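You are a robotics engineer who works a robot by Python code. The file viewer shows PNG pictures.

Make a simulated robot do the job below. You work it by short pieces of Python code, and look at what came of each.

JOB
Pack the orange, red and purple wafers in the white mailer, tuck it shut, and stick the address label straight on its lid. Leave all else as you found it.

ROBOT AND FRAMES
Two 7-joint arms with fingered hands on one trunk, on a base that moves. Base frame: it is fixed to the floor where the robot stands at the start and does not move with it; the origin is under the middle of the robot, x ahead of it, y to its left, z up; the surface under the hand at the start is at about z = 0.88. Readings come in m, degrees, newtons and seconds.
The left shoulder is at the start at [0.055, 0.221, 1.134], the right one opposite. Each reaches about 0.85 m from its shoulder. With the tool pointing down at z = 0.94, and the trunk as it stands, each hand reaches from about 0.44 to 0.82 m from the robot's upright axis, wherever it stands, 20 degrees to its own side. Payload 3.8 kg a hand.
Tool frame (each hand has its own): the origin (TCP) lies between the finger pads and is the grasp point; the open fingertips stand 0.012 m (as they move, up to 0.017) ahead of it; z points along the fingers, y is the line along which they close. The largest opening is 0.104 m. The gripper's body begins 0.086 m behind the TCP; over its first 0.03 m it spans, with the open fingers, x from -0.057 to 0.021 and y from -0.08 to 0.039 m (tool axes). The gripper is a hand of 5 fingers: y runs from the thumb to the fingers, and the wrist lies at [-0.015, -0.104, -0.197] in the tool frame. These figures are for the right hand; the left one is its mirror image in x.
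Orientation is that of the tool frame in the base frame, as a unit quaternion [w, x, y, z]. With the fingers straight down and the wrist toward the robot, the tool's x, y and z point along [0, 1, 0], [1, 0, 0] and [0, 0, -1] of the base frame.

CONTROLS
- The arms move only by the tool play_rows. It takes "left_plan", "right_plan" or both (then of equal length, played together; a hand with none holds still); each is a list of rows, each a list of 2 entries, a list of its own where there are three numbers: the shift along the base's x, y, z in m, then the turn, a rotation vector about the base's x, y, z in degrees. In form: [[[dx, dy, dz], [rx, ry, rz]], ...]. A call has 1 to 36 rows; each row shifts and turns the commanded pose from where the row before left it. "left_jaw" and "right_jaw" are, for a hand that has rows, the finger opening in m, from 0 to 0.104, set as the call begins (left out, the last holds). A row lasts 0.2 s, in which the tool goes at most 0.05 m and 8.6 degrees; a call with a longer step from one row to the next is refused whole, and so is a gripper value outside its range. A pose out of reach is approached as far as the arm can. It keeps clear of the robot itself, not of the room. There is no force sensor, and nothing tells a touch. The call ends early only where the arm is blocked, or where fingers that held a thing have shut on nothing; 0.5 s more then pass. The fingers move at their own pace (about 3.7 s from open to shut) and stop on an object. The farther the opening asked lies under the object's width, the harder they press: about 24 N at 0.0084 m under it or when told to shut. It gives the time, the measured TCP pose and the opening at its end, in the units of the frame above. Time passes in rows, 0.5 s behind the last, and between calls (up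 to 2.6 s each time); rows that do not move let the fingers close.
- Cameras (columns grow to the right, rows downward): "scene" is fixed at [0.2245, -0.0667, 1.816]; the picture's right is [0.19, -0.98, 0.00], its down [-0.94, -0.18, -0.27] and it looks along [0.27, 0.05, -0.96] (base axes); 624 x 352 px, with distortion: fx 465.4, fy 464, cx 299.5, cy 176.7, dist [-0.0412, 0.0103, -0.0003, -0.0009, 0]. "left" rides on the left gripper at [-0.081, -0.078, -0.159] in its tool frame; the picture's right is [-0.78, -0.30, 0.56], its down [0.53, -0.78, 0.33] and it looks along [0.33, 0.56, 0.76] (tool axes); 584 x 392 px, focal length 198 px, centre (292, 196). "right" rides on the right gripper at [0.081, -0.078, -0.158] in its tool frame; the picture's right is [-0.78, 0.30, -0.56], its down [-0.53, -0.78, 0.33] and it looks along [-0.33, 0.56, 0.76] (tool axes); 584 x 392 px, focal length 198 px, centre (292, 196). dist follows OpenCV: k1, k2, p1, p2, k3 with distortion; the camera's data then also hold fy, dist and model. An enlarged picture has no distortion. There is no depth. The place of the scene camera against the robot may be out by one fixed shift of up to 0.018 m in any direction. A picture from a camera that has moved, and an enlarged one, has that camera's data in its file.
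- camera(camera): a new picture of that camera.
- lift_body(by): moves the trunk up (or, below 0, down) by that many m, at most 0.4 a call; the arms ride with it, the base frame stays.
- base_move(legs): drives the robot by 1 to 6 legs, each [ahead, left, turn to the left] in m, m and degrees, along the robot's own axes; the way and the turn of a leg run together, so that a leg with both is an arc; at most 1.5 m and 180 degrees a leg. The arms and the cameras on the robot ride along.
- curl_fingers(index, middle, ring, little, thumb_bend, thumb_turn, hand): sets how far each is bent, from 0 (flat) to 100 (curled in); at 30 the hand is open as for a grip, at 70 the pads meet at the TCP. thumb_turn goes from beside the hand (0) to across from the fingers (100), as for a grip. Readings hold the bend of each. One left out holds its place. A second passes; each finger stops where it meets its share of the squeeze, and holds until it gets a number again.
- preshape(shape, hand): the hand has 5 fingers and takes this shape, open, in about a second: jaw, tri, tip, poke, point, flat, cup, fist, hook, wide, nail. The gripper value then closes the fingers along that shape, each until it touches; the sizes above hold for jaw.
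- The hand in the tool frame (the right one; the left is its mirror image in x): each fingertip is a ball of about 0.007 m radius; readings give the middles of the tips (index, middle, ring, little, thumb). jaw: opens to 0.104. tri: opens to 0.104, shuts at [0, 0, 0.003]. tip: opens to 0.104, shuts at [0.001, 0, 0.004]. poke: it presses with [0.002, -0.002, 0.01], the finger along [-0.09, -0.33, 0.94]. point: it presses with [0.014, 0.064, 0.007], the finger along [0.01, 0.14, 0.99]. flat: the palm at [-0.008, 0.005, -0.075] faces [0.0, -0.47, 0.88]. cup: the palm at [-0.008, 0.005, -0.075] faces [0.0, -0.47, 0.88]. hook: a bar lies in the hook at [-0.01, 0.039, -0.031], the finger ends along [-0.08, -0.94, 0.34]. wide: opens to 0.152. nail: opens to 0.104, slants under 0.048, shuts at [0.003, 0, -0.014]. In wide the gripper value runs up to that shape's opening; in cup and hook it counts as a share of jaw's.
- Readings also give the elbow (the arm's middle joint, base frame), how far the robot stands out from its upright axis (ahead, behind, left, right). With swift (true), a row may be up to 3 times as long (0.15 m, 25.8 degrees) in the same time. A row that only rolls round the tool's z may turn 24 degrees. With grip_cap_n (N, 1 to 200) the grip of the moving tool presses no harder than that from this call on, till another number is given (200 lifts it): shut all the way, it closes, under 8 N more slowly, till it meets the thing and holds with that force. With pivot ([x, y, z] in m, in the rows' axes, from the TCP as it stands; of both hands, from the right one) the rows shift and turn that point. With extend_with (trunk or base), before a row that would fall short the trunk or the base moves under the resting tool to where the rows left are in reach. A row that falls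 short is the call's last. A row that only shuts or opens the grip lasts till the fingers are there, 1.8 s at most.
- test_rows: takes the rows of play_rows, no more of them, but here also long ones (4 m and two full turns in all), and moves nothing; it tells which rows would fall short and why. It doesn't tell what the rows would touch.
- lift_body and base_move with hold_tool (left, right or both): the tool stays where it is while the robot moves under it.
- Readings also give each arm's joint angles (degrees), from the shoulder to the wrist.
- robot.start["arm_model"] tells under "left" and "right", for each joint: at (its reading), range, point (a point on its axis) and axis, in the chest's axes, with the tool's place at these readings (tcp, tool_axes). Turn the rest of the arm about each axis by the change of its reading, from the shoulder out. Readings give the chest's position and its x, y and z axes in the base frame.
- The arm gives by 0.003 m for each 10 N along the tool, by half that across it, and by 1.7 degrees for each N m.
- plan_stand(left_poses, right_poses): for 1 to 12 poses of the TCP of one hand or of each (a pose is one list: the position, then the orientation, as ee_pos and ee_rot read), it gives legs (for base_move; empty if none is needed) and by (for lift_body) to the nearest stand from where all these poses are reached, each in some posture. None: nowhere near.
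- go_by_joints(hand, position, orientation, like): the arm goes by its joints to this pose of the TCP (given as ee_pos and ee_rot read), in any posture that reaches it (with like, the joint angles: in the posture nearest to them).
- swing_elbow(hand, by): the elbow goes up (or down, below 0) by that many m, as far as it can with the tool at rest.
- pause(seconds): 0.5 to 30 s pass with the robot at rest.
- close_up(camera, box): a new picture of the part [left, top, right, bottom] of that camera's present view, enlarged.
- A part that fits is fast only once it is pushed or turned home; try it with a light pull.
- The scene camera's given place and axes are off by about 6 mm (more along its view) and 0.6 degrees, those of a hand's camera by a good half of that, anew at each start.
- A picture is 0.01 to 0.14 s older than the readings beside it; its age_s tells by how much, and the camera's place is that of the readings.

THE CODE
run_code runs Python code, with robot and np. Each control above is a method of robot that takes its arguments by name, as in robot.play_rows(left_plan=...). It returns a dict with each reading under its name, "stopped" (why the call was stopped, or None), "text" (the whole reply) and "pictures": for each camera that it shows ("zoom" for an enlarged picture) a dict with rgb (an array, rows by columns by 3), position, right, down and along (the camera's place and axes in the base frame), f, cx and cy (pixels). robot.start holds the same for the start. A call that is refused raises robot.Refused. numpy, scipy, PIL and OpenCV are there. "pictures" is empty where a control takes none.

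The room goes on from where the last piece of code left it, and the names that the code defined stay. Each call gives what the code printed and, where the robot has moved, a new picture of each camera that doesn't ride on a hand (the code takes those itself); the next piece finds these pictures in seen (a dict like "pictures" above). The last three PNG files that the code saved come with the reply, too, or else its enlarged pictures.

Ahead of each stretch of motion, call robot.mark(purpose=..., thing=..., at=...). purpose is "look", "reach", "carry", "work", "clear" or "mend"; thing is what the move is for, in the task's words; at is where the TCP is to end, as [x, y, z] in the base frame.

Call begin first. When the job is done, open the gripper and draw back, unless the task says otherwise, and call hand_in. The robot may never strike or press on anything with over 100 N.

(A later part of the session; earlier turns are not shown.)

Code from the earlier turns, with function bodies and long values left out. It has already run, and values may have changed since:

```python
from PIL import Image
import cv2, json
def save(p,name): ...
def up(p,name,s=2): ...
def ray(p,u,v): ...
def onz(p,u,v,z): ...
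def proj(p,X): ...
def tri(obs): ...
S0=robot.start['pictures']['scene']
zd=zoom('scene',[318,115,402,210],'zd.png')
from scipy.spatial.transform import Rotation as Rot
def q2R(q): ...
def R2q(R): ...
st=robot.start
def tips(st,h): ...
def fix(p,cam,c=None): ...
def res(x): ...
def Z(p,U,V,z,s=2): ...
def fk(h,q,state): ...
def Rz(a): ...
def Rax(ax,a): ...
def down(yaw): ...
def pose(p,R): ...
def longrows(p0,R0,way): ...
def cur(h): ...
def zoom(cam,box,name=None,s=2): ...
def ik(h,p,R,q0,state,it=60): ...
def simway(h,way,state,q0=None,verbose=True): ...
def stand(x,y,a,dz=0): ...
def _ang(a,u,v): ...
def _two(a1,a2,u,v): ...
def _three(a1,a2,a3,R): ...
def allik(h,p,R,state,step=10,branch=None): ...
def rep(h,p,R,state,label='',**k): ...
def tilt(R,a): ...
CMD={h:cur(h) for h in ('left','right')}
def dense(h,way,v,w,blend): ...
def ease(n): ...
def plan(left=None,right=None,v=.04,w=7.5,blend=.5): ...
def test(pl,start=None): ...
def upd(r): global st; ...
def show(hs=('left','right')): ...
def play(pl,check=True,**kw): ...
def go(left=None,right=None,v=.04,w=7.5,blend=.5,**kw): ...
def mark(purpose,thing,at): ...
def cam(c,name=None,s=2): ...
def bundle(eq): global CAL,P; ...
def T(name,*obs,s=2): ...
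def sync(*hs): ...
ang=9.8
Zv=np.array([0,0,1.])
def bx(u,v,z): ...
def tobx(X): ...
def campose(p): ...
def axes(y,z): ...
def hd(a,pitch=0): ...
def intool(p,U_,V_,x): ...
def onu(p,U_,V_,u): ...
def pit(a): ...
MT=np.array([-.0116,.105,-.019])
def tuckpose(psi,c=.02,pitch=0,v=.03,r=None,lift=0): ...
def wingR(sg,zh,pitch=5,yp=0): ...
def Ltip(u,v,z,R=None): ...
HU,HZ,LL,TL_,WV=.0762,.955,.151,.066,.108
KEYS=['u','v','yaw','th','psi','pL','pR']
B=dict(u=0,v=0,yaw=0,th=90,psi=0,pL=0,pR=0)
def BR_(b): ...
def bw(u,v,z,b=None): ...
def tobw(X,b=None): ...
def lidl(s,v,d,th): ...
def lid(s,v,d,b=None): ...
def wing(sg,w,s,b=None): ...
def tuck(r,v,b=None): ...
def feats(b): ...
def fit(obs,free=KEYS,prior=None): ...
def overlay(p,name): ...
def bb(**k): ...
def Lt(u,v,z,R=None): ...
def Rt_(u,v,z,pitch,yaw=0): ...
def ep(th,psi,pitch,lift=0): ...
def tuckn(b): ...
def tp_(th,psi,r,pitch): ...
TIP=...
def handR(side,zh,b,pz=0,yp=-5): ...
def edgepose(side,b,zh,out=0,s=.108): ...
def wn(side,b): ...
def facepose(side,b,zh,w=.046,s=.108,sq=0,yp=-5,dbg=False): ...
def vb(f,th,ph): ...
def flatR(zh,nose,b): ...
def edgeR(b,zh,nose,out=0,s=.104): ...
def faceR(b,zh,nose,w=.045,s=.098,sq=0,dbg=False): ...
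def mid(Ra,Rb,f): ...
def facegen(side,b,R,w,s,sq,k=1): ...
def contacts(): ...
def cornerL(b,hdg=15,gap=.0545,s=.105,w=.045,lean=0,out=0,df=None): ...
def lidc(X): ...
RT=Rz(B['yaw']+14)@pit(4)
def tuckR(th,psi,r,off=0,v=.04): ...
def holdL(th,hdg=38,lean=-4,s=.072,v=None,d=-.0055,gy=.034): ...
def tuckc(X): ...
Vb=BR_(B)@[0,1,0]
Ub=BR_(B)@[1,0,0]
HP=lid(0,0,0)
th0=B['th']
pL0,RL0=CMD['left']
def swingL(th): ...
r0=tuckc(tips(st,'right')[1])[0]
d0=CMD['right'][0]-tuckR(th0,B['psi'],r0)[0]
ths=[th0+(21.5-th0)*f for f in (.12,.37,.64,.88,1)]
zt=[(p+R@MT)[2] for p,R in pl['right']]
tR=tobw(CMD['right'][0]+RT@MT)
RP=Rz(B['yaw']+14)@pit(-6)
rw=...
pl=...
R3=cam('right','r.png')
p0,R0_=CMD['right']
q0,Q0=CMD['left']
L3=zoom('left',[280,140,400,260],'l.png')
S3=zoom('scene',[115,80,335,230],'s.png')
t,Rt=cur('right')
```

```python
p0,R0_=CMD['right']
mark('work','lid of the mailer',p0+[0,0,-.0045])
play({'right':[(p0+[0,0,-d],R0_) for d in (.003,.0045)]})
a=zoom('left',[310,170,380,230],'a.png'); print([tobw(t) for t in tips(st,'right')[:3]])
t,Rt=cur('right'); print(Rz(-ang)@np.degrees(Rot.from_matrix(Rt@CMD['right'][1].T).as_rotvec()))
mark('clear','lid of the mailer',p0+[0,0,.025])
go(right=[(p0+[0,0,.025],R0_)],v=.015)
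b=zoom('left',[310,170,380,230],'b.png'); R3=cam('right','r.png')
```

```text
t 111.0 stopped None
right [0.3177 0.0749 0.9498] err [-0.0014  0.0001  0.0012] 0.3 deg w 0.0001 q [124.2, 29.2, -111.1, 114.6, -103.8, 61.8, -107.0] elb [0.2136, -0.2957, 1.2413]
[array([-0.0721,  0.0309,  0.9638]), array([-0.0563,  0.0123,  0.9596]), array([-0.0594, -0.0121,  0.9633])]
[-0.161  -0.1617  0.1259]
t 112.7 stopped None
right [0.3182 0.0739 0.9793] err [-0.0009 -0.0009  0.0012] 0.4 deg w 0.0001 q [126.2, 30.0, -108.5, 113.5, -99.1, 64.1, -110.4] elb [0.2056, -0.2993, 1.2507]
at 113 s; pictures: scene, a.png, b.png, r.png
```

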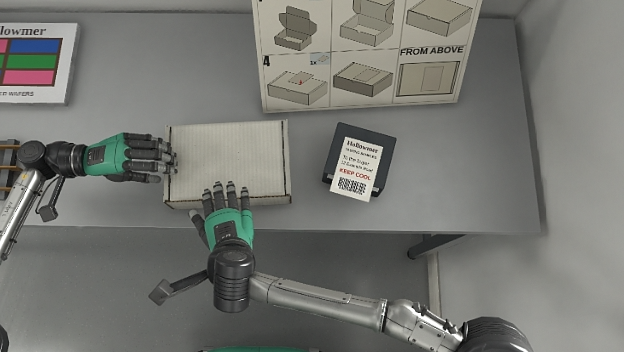

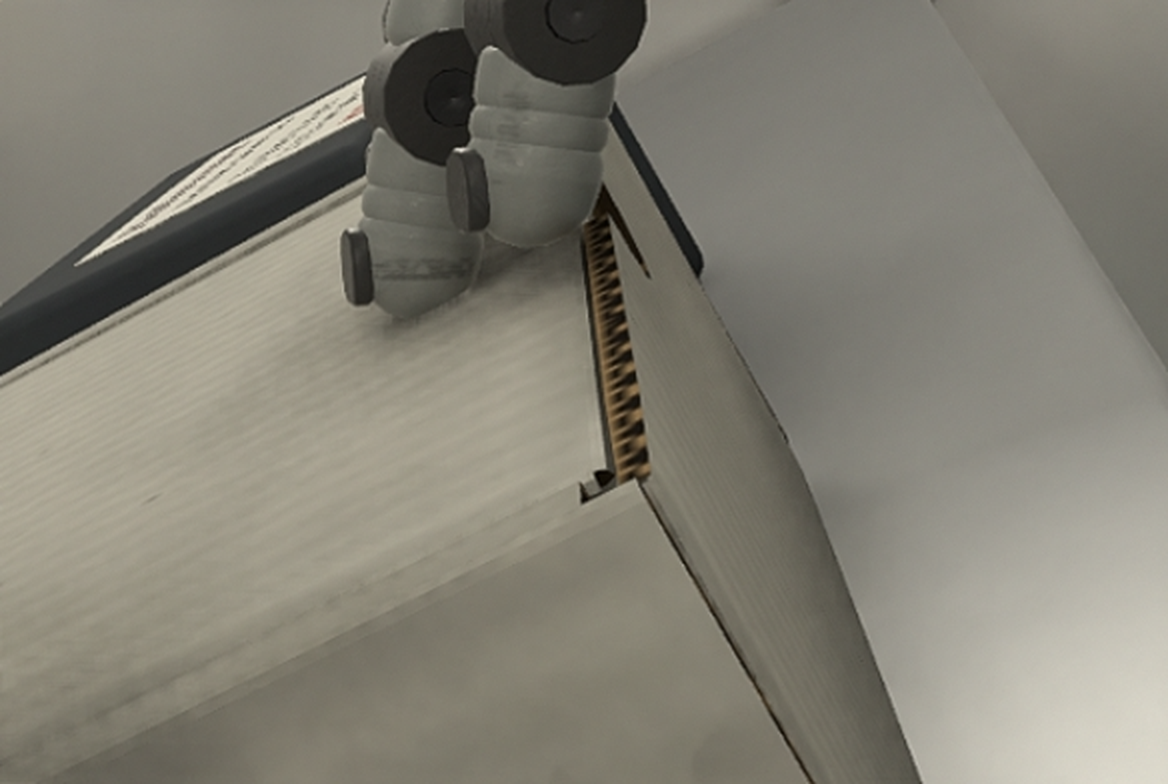

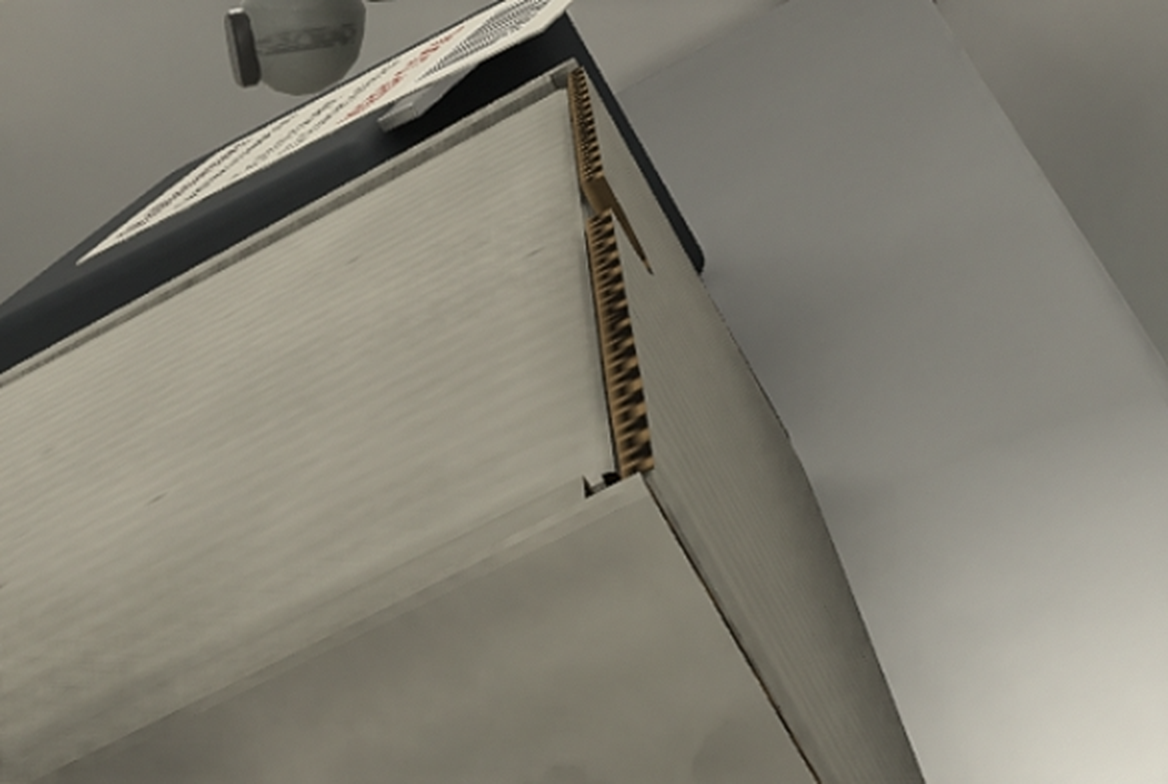

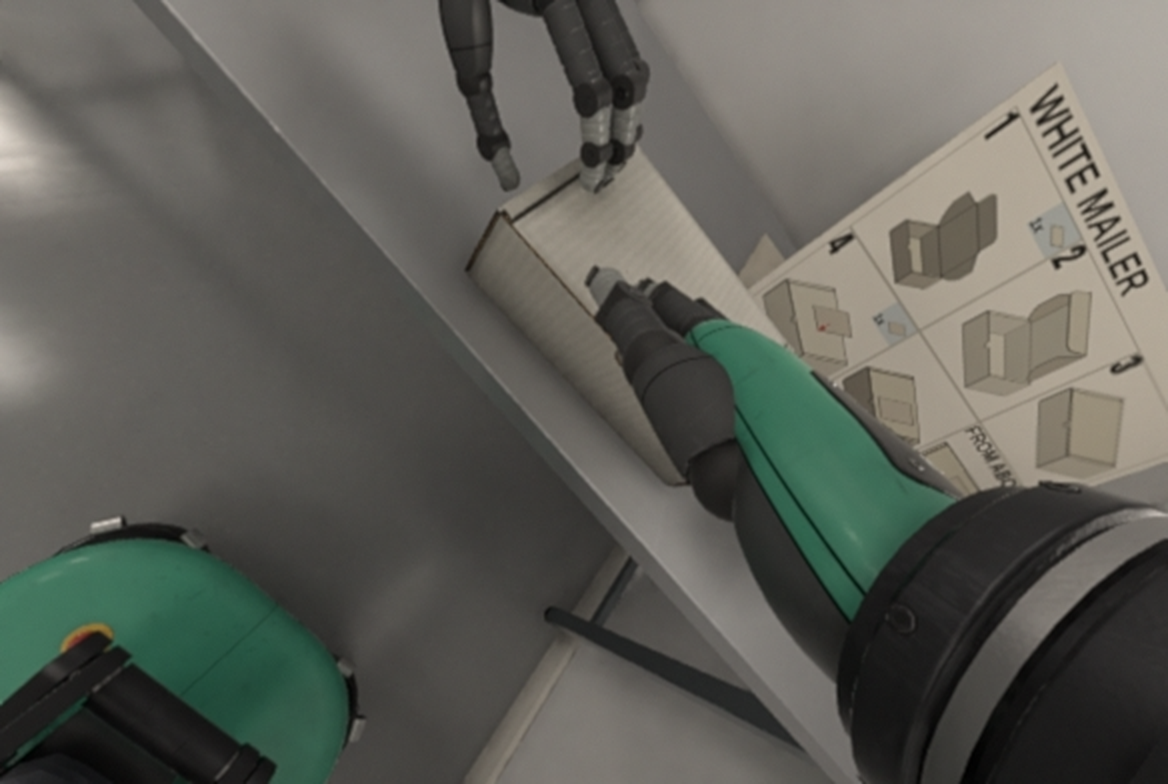

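```python
B.update(th=-.5,psi=90)
zd2=zoom('scene',[318,115,402,210],'zd.png')
print('label unchanged',np.abs(zd2['rgb'].astype(int)-zd['rgb'])[60:330,190:410].mean())
LC=np.array([Z(zd,*a,.9565) for a in [(515,158),(795,236),(688,641),(400,559)]]); print(LC)
d=LC[0]+LC[1]-LC[2]-LC[3]; lh=np.degrees(np.arctan2(d[1],d[0])); LU=Rz(lh)@[1,0,0]; LV=Rz(lh)@[0,1,0]; LN=(LC[2]+LC[3])/2
print(lh,np.linalg.norm(d)/2,np.linalg.norm(LC[0]-LC[1]),'lip',[(Z(zd,*a,.955)-LN)@LU for a in [(382,460),(758,568)]],'table edge',(Z(S0,700,460,.883)-LN)@LU)
print('TL height',T('lTL',(zd,515,158),(b,77,264)))
Hc=cv2.getPerspectiveTransform(np.float32([(304,263),(941,226),(857,576),(256,612)]),np.float32([(.077,.1195),(.077,-.1195),(-.077,-.1195),(-.077,.1195)]))
print('card label',cv2.perspectiveTransform(np.float32([[(567,297),(767,285),(712,541),(519,552)]]),Hc))
RLb=axes(Zv,np.cos(np.radians(6))*LU-np.sin(np.radians(6))*Zv); pLb=LN+.009*LU+.002*(-LV)
RS=Rz(B['yaw']+52)@pit(-25); pS=bw(.045,-.03,1.075)-RS@MT
q0,Q0=CMD['left']
pl=plan(left=[(q0+.035*Vb-.02*Ub+[0,0,.035],Q0),(bw(-.13,.12,1.0),mid(Q0,RLb,.45)),(pLb-.06*LU+[0,0,.003],RLb),(pLb-.03*LU,RLb)],right=[(pS,RS)],w=8,blend=.45)
for p,R in pl['left']: print(np.round([tobw(p+R@t) for t in ([0,-.035,.003],[0,-.055,-.05],[0,-.08,-.1],[-.088,-.089,-.173],[.015,-.104,-.197])],3).tolist())
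print(test(pl))
```

```text
label unchanged 10.405925925925926
[[ 0.5666 -0.0979  0.9565]
 [ 0.559  -0.174   0.9565]
 [ 0.4454 -0.1625  0.9565]
 [ 0.4527 -0.0867  0.9565]]
-5.706745097755672 0.11428303467073209 0.07651204266904163 lip [np.float64(0.02442915312039886), np.float64(0.024275039169956724)] table edge -0.04712822623579447
lTL [ 0.5661 -0.0985  0.9545] [0.0013 0.0013]
TL height [ 0.5661 -0.0985  0.9545]
card label [[[ 0.0561  0.0176]
  [ 0.0563 -0.058 ]
  [-0.0565 -0.0579]
  [-0.0563  0.0183]]]
[[-0.027, 0.15, 0.934], [-0.024, 0.203, 0.951], [-0.022, 0.258, 0.963], [-0.105, 0.322, 1.009], [-0.001, 0.348, 1.004]]
[[-0.038, 0.166, 0.95], [-0.035, 0.22, 0.968], [-0.033, 0.274, 0.98], [-0.117, 0.338, 1.025], [-0.013, 0.364, 1.02]]
[[-0.056, 0.17, 0.961], [-0.058, 0.224, 0.977], [-0.061, 0.279, 0.988], [-0.15, 0.338, 1.029], [-0.049, 0.372, 1.026]]
[[-0.077, 0.16, 0.963], [-0.087, 0.215, 0.976], [-0.096, 0.269, 0.984], [-0.194, 0.318, 1.019], [-0.097, 0.364, 1.018]]
[[-0.098, 0.15, 0.964], [-0.115, 0.203, 0.975], [-0.131, 0.256, 0.979], [-0.235, 0.294, 1.008], [-0.146, 0.352, 1.009]]
[[-0.118, 0.14, 0.966], [-0.142, 0.191, 0.973], [-0.165, 0.241, 0.974], [-0.274, 0.267, 0.997], [-0.192, 0.335, 0.999]]
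[[-0.133, 0.121, 0.965], [-0.162, 0.169, 0.969], [-0.191, 0.217, 0.968], [-0.303, 0.231, 0.986], [-0.23, 0.308, 0.987]]
[[-0.135, 0.083, 0.961], [-0.169, 0.128, 0.962], [-0.201, 0.174, 0.958], [-0.315, 0.178, 0.973], [-0.248, 0.262, 0.974]]
[[-0.135, 0.042, 0.956], [-0.172, 0.085, 0.955], [-0.209, 0.127, 0.949], [-0.323, 0.123, 0.96], [-0.263, 0.211, 0.96]]
[[-0.135, 0.001, 0.951], [-0.176, 0.04, 0.948], [-0.215, 0.079, 0.939], [-0.329, 0.066, 0.947], [-0.276, 0.159, 0.946]]
[[-0.135, -0.04, 0.945], [-0.179, -0.004, 0.94], [-0.221, 0.031, 0.929], [-0.333, 0.009, 0.935], [-0.288, 0.106, 0.933]]
[[-0.135, -0.081, 0.94], [-0.181, -0.049, 0.933], [-0.225, -0.017, 0.92], [-0.336, -0.048, 0.924], [-0.299, 0.052, 0.919]]
[[-0.135, -0.122, 0.935], [-0.183, -0.094, 0.926], [-0.229, -0.066, 0.911], [-0.337, -0.106, 0.912], [-0.308, -0.003, 0.906]]
[[-0.134, -0.163, 0.93], [-0.184, -0.139, 0.919], [-0.232, -0.116, 0.901], [-0.336, -0.164, 0.902], [-0.316, -0.059, 0.893]]
[[-0.131, -0.201, 0.926], [-0.182, -0.181, 0.912], [-0.231, -0.162, 0.893], [-0.331, -0.218, 0.892], [-0.318, -0.113, 0.88]]
[[-0.115, -0.219, 0.923], [-0.167, -0.2, 0.908], [-0.216, -0.182, 0.889], [-0.315, -0.24, 0.887], [-0.304, -0.135, 0.875]]
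[[-0.105, -0.224, 0.921], [-0.157, -0.205, 0.907], [-0.206, -0.188, 0.887], [-0.305, -0.246, 0.886], [-0.295, -0.141, 0.874]]
right hand would fall short: row 12, 13, 14, 15, 16, 17 (row 12: joint 7 at its end (1 is at the shoulder); short by 0.011 m and 2.0 degrees; another posture of the arm reaches the last pose; with extend_with the robot looks for a place from which the rows are in reach)
at 113 s; pictures: scene, zd.png
```

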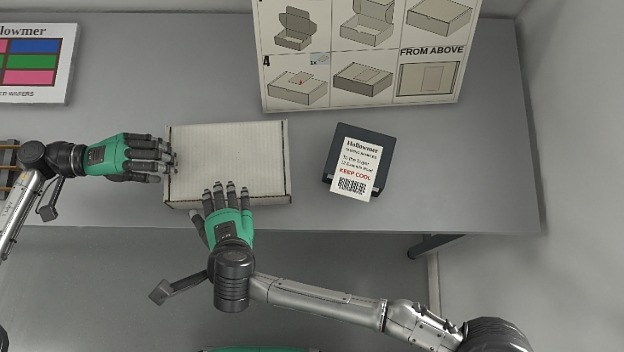

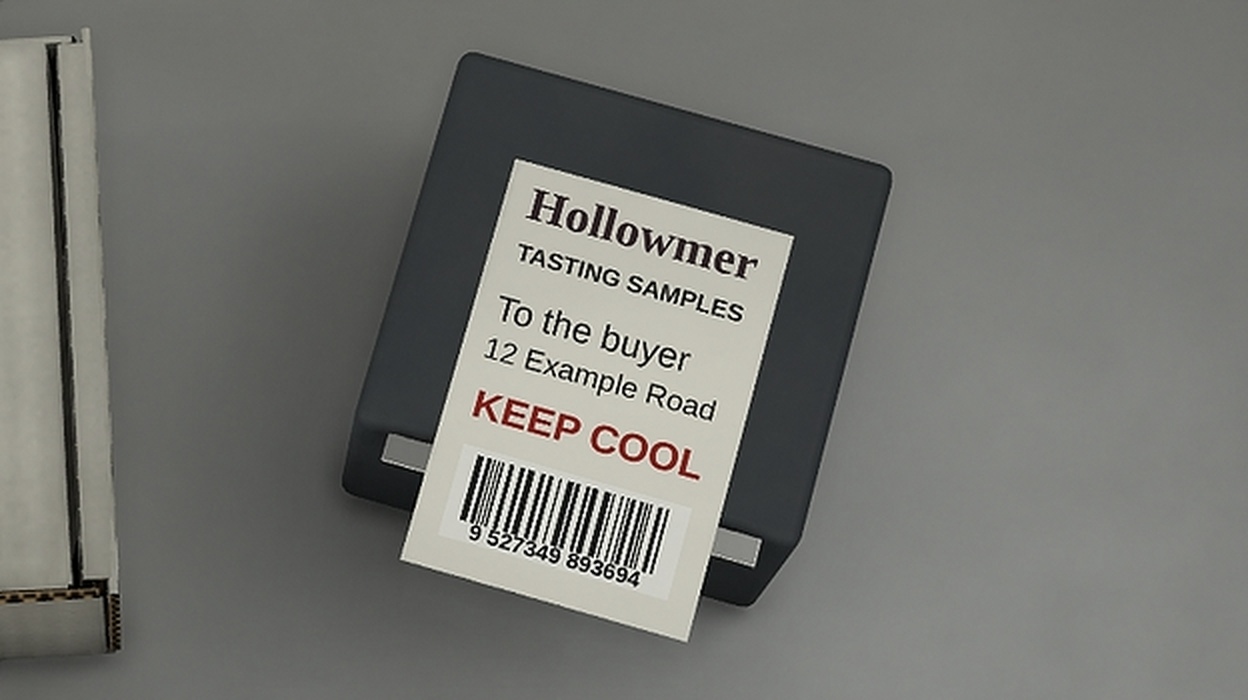

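```python
pLb=LN+.008*LU; pLb[2]=.9555
def placeL(al,u_far=.057,v=-.02,zl=.9545):
    R=axes(Zv,np.cos(np.radians(al))*Ub-np.sin(np.radians(al))*Zv); return bw(u_far,v,zl)-R@[0,0,.106],R
lw=[(q0+.035*Vb-.02*Ub+[0,0,.035],Q0),(bw(-.13,.12,1.0),mid(Q0,RLb,.45)),(pLb-.06*LU+[0,0,.003],RLb),(pLb-.03*LU,RLb)]
for yw,pt,rl in ((14,-22,0),(0,-20,20),(8,-18,18),(0,-14,20)):
    RS=Rax(Ub,rl)@Rz(B['yaw']+yw)@pit(pt)
    print(yw,pt,rl,np.round([BR_(B).T@RS@(t-MT) for t in list(TIP[-1])+[np.array([-.015,-.104,-.197])]],3).tolist())
    sb=(bw(.03,-.03,1.07)-RS@MT,RS); pr=(bw(.046,-.012,.966)-RS@MT,RS)
    print(test({'left':lw+[(pLb,RLb),(pLb+[0,0,.06],RLb),(placeL(22)[0]+[0,0,.02],placeL(22)[1]),placeL(22),placeL(22)],'right':[sb]*8+[pr]}))
```

```text
14 -22 0 [[-0.012, 0.021, 0.007], [0.0, 0.0, 0.0], [-0.001, -0.022, 0.008], [-0.011, -0.046, 0.027], [-0.046, 0.043, 0.044], [-0.123, -0.034, 0.243]]
every row is in reach
0 -20 20 [[-0.007, 0.02, 0.014], [0.0, 0.0, 0.0], [-0.006, -0.023, -0.0], [-0.022, -0.049, 0.01], [-0.036, 0.035, 0.058], [-0.136, -0.085, 0.223]]
every row is in reach
8 -18 18 [[-0.011, 0.019, 0.013], [0.0, 0.0, 0.0], [-0.003, -0.023, 0.0], [-0.017, -0.051, 0.01], [-0.044, 0.032, 0.054], [-0.142, -0.095, 0.215]]
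every row is in reach
0 -14 20 [[-0.008, 0.02, 0.014], [0.0, 0.0, 0.0], [-0.007, -0.022, -0.001], [-0.025, -0.048, 0.008], [-0.04, 0.036, 0.054], [-0.16, -0.08, 0.209]]
every row is in reach
at 113 s; pictures: scene
```

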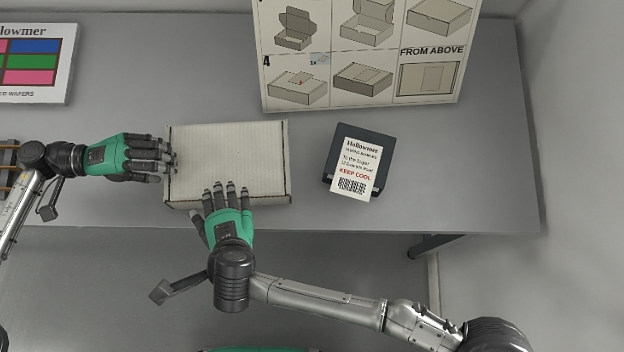

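```python
RS=Rax(Ub,18)@Rz(B['yaw']+12)@pit(-20); sb=(bw(.025,-.02,1.065)-RS@MT,RS)
pLb=pLb-.002*LV; lw[-2]=(pLb-.06*LU+[0,0,.003],RLb); lw[-1]=(pLb-.028*LU,RLb)
pl=plan(left=lw,w=8,blend=.45); n=len(pl['left']); pr=plan(right=[sb],v=.025,w=4)['right']; pl['right']=pr+[pr[-1]]*(n-len(pr))
mark('reach','address label',pLb)
play(pl,left_jaw=.03)
L3=cam('left','l.png'); R3=cam('right','r.png'); S3=zoom('scene',[150,100,420,260],'s.png')
```

```text
t 116.5 stopped None
left [ 0.4288 -0.1261  0.9556] err [-0.0002 -0.0015  0.0001] 0.2 deg w 0.0304 q [46.8, -4.8, -78.4, 73.3, 89.8, 64.6, -69.8] elb [0.0629, 0.1942, 0.9109]
right [0.4059 0.065  1.0771] err [-0.001   0.0009 -0.0018] 0.5 deg w 0.0001 q [120.8, 29.8, -96.8, 80.4, -70.0, 70.7, -142.9] elb [0.2182, -0.2953, 1.2331]
at 116 s; pictures: scene, l.png, r.png, s.png
```

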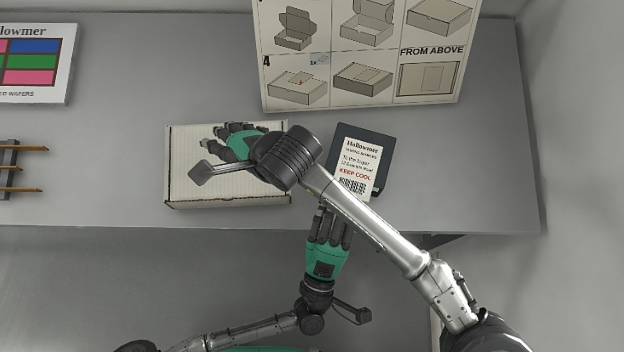

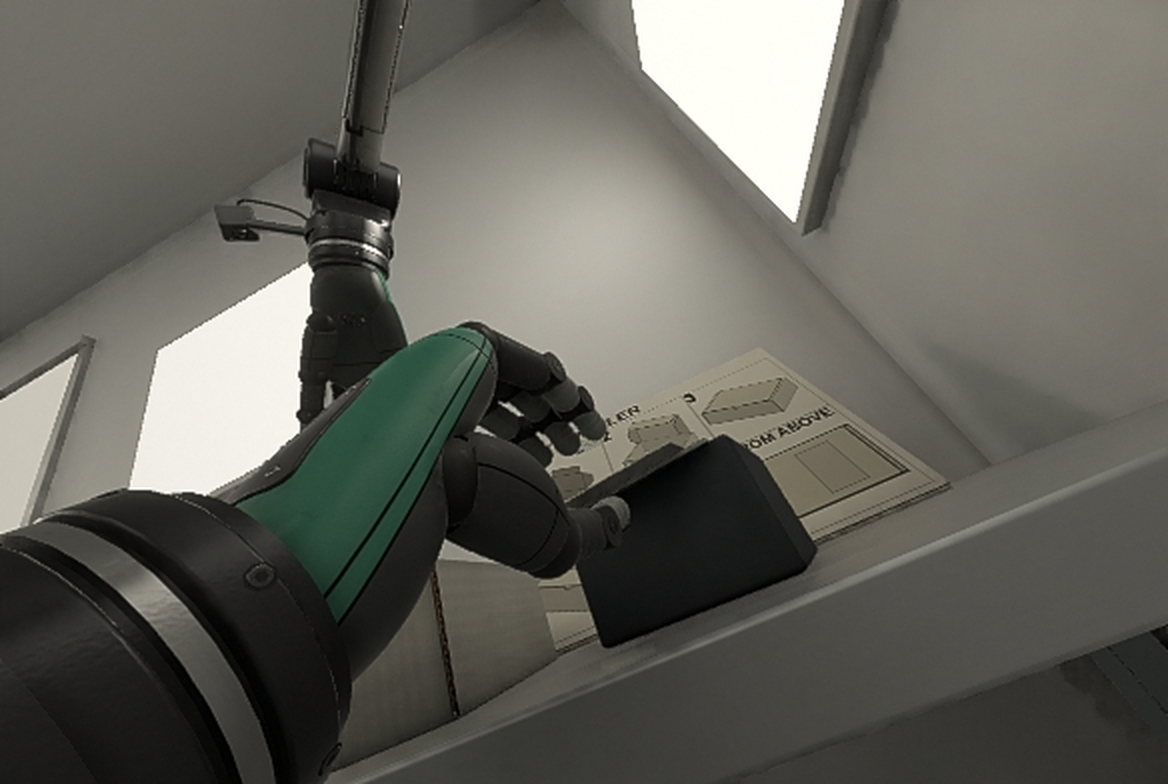

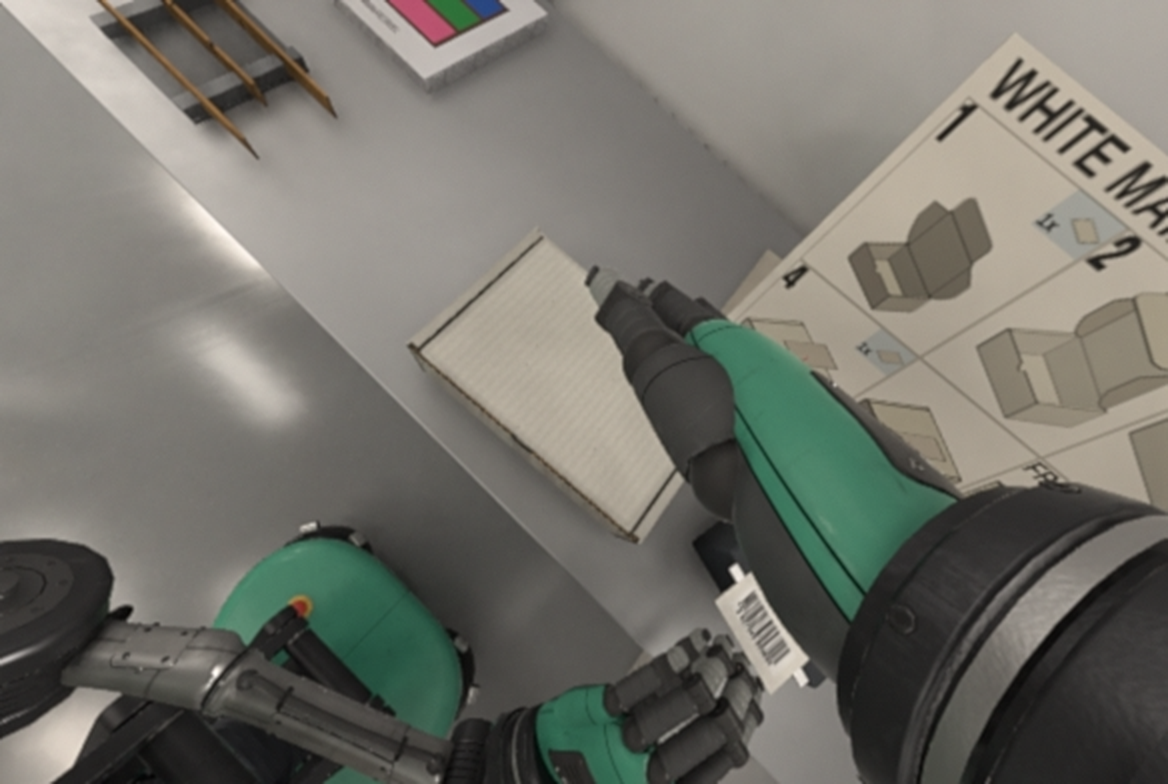

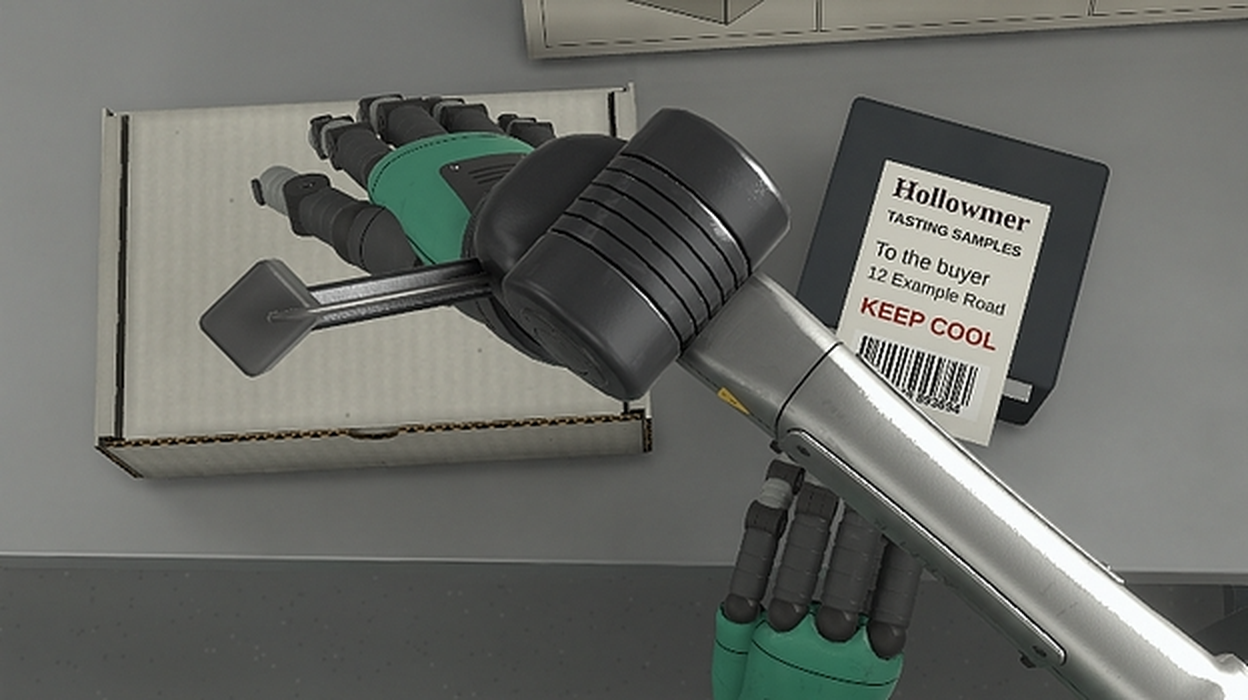

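```python
a=zoom('left',[265,200,365,275],'a.png')
im=np.array(Image.open('a.png')); q=fix(a,'left')
for X in (LC[2],LC[3],pLb): cv2.circle(im,tuple(int(v) for v in proj(q,X)*2+.5),4,(255,0,0),1)
for X in tips(st,'left'): cv2.circle(im,tuple(int(v) for v in proj(q,X)*2+.5),4,(0,255,0),1)
Image.fromarray(np.clip(im*1.5,0,255).astype(np.uint8)).save('a.png')
print(st['left_fingertips'],campose(a)[0]-CMD['left'][0])
fit([(S3,'FL',95,446),(S3,'FR',651,421),(S3,'BR',635,85),(S3,'BL',103,110),(S3,'FLb',137,478),(R3,'FL',408,345),(R3,'FR',638,543),(R3,'BL',536,226)],free=KEYS[:3])
```

```text
[[-0.0066, 0.0215, 0.0042], [0.011, 0.0218, 0.0042], [0.0282, 0.0219, -0.0004], [0.0434, 0.0251, -0.0117], [0.0004, -0.0229, 0.0032]] [-0.0023 -0.002   0.0009]
{'u': -0.0123, 'v': 0.0041, 'yaw': 4.1, 'th': -0.5, 'psi': 90, 'pL': 89.2, 'pR': 88} res mm [1.1 2.6 0.9 0.7 0.7 1.7 1.9 3.7]
at 116 s; pictures: a.png
```

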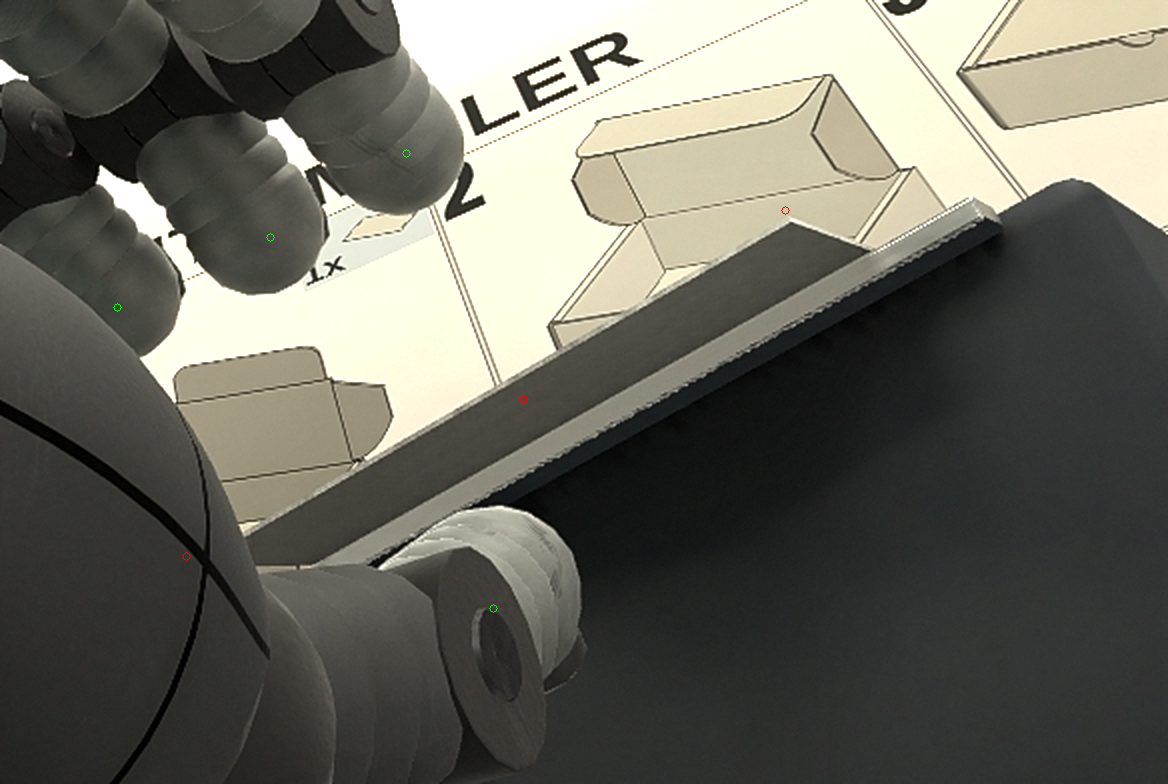

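```python
mark('reach','address label',pLb)
go(left=[(pLb,RLb)],v=.014,left_jaw=.018)
play({'left':[CMD['left']]*2},left_jaw=0.0,grip_cap_n=9)
print(st['left_fingertips'],st['left_bend'])
a=zoom('left',[255,195,375,280],'a.png'); R3=zoom('right',[290,250,450,392],'r.png')
```

```text
t 117.8 stopped None
left [ 0.4557 -0.1291  0.9556] err [-0.0011 -0.0017  0.0001] 0.2 deg w 0.0189 q [54.6, -7.3, -83.8, 65.6, 96.9, 67.6, -65.2] elb [0.0902, 0.1849, 0.9368]
t 119.3 stopped None
left [ 0.4565 -0.1293  0.9562] err [-0.0003 -0.0019  0.0007] 0.2 deg w 0.0 q [54.6, -7.3, -83.7, 65.7, 96.9, 67.5, -65.2] elb [0.0902, 0.1849, 0.9368]
[[-0.0067, 0.0035, 0.0058], [0.01, 0.0058, 0.0041], [0.0282, 0.0045, 0.0], [0.043, 0.0016, -0.011], [0.0009, -0.007, 0.0033]] [69.0, 70.0, 71.0, 72.0, 70.0, 100.0]
at 119 s; pictures: scene, a.png, r.png
```

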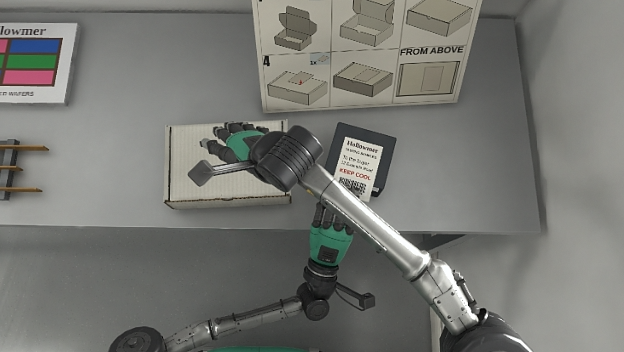

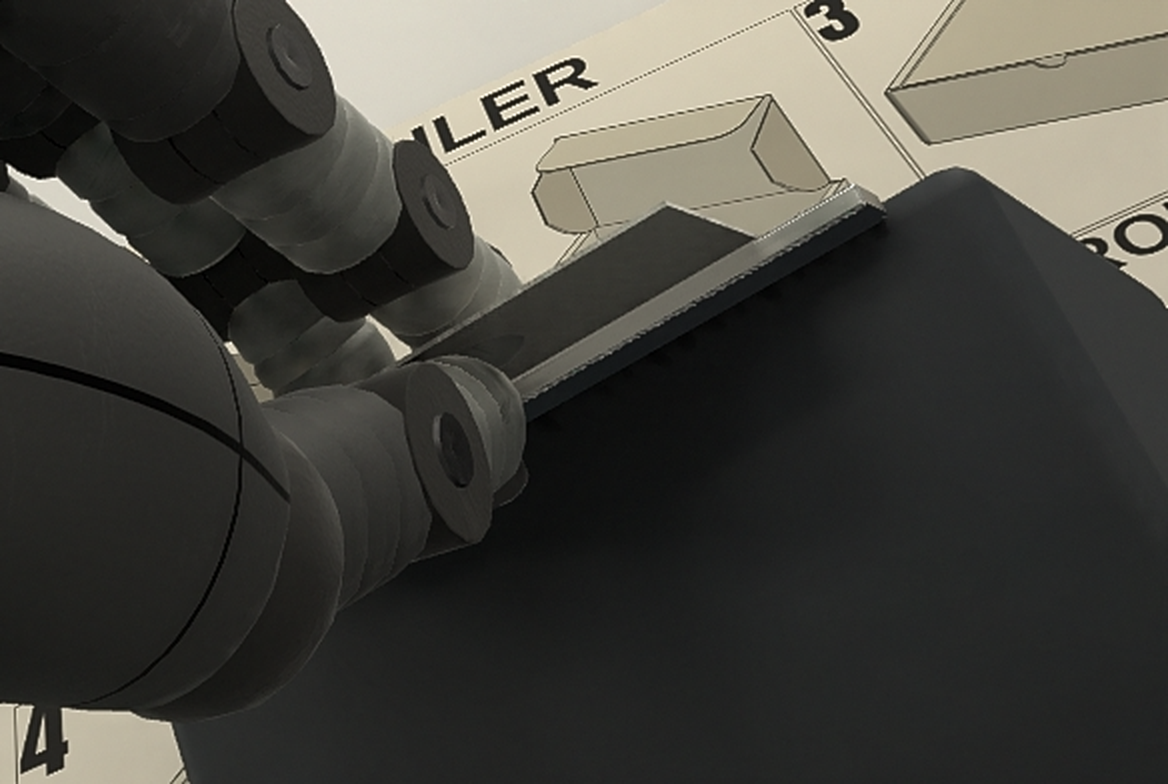

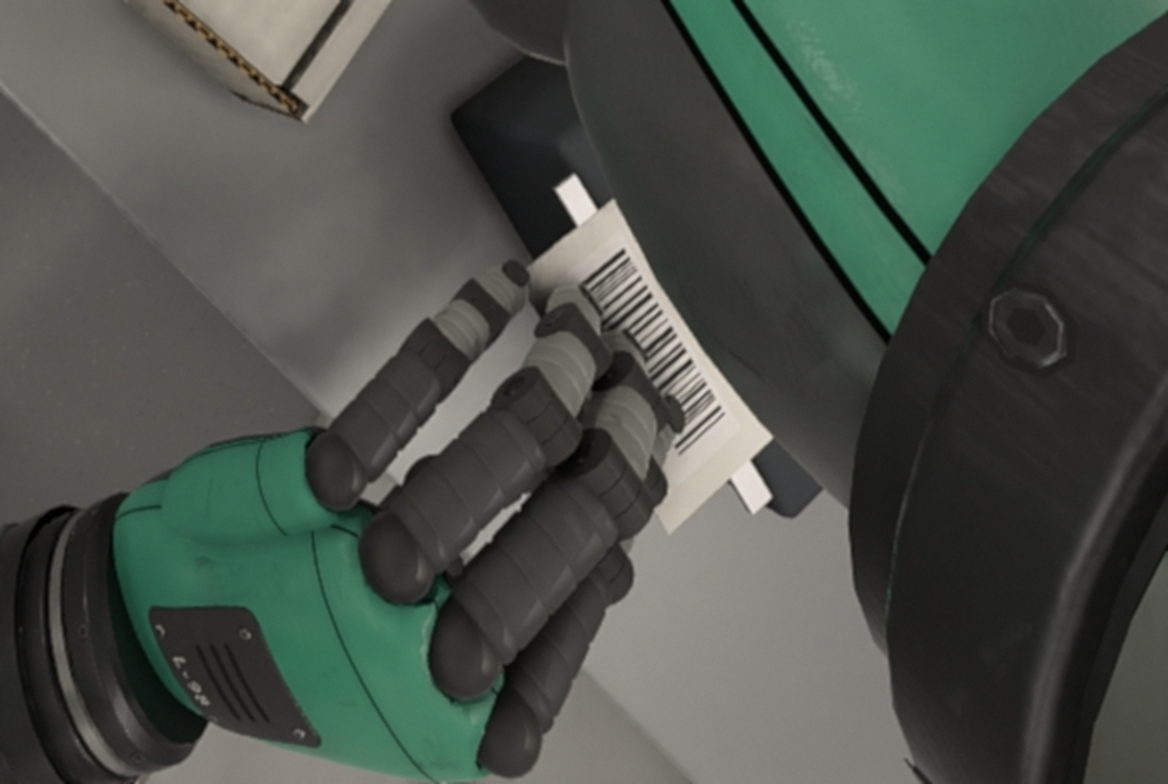

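```python
print(st['text'][:2500])
print(CMD)
pl_=cam('left','l.png'); ps_=cam('scene','s.png'); pr_=cam('right','r.png')
import inspect
print(LC,LU,LV,LN)
```

```text
time: 119.3
left_ee_pos: [0.4565, -0.1293, 0.9562]
left_ee_rot: [0.496, 0.55, 0.5, 0.449]
left_width: 0.0
left_shape: jaw
left_bend: [69.0, 70.0, 71.0, 72.0, 70.0, 100.0]
left_fingertips: [[-0.0067, 0.0035, 0.0058], [0.01, 0.0058, 0.0041], [0.0282, 0.0045, 0.0], [0.043, 0.0016, -0.011], [0.0009, -0.007, 0.0033]]
left_joint angles: [54.6, -7.3, -83.7, 65.7, 96.9, 67.5, -65.2]
left_elbow: [0.0902, 0.1849, 0.9368]
right_ee_pos: [0.4055, 0.065, 1.0775]
right_ee_rot: [-0.201, 0.496, 0.844, -0.041]
right_width: 0.0001
right_shape: flat
right_bend: [0.0, 0.0, 0.0, 1.0, 32.0, 0.0]
right_fingertips: [[0.0111, 0.0959, -0.024], [-0.0113, 0.1059, -0.0196], [-0.0337, 0.0978, -0.0236], [-0.054, 0.0752, -0.0365], [0.04, 0.0566, -0.0467]]
right_joint angles: [120.8, 29.8, -96.8, 80.4, -70.0, 70.7, -142.9]
right_elbow: [0.2187, -0.292, 1.2322]
left joints allow a turn about the tool's z of: [100.0, -20.0]
trunk travel left (down, up): [-0.214, 0.243]
robot x, y, heading: [-0.144, -0.0137, 10.1]
stands out: [0.667, 0.355, 0.329, 0.412]
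chest position: [-0.1272, -0.0112, 1.1407]
chest axes: [[0.9726, 0.174, -0.1542], [-0.1761, 0.9844, 0.0], [0.1518, 0.0272, 0.988]]
{'left': (array([ 0.4568, -0.1274,  0.9555]), array([[ 0.0994,  0.104 ,  0.9896],
       [ 0.995 , -0.0104, -0.0989],
       [-0.    ,  0.9945, -0.1045]])), 'right': (array([0.4069, 0.0641, 1.0789]), array([[-0.4241,  0.8229, -0.3781],
       [ 0.8537,  0.5026,  0.1364],
       [ 0.3023, -0.2649, -0.9157]]))}
[[ 0.5666 -0.0979  0.9565]
 [ 0.559  -0.174   0.9565]
 [ 0.4454 -0.1625  0.9565]
 [ 0.4527 -0.0867  0.9565]] [ 0.995  -0.0994  0.    ] [0.0994 0.995  0.    ] [ 0.4491 -0.1246  0.9565]
at 119 s; pictures: l.png, s.png, r.png
```

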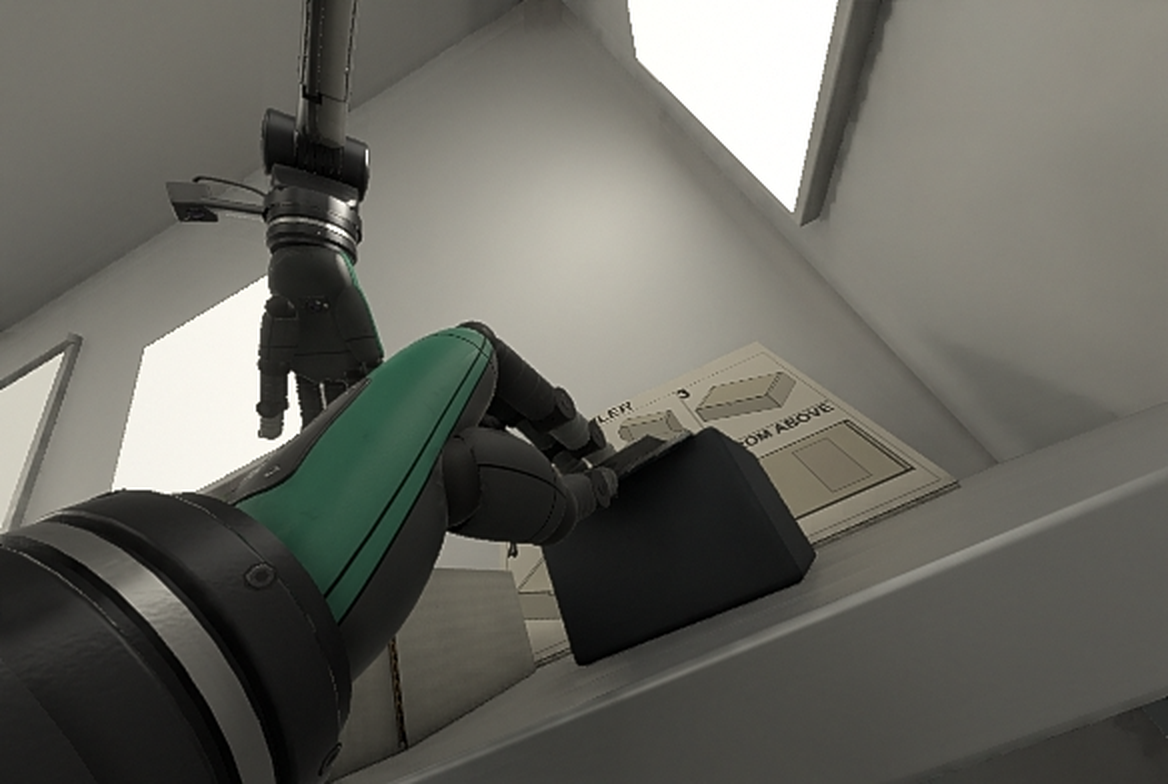

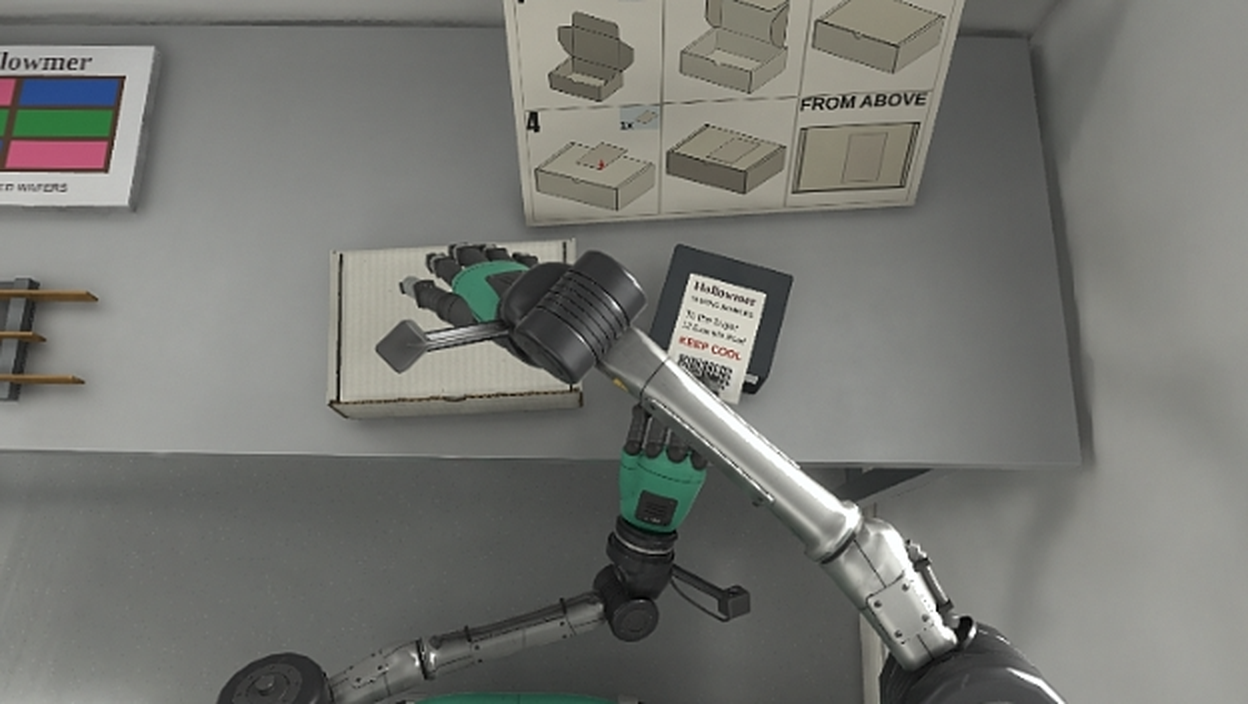

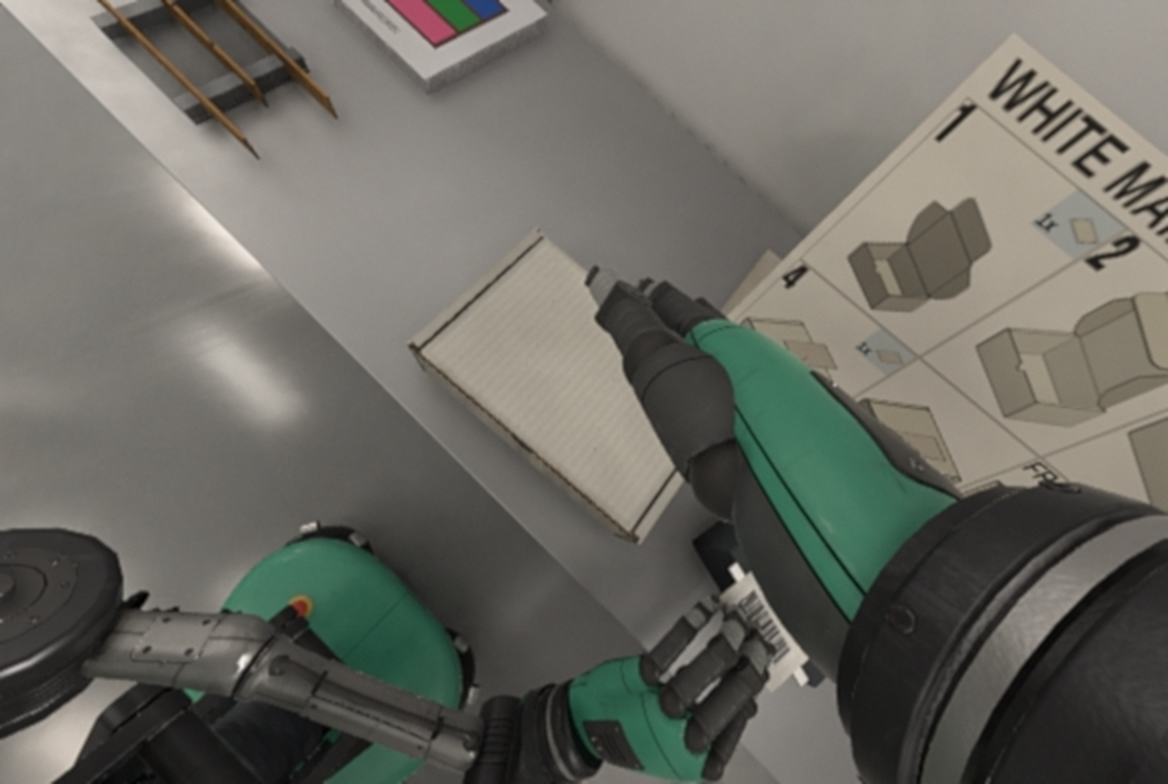

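```python
zl0=zoom('left',[260,180,400,274],'zl.png'); zr0=zoom('right',[310,265,440,370],'zr.png'); zs0=zoom('scene',[300,110,420,230],'zs.png')
```

```text
at 119 s; pictures: zl.png, zr.png, zs.png
```

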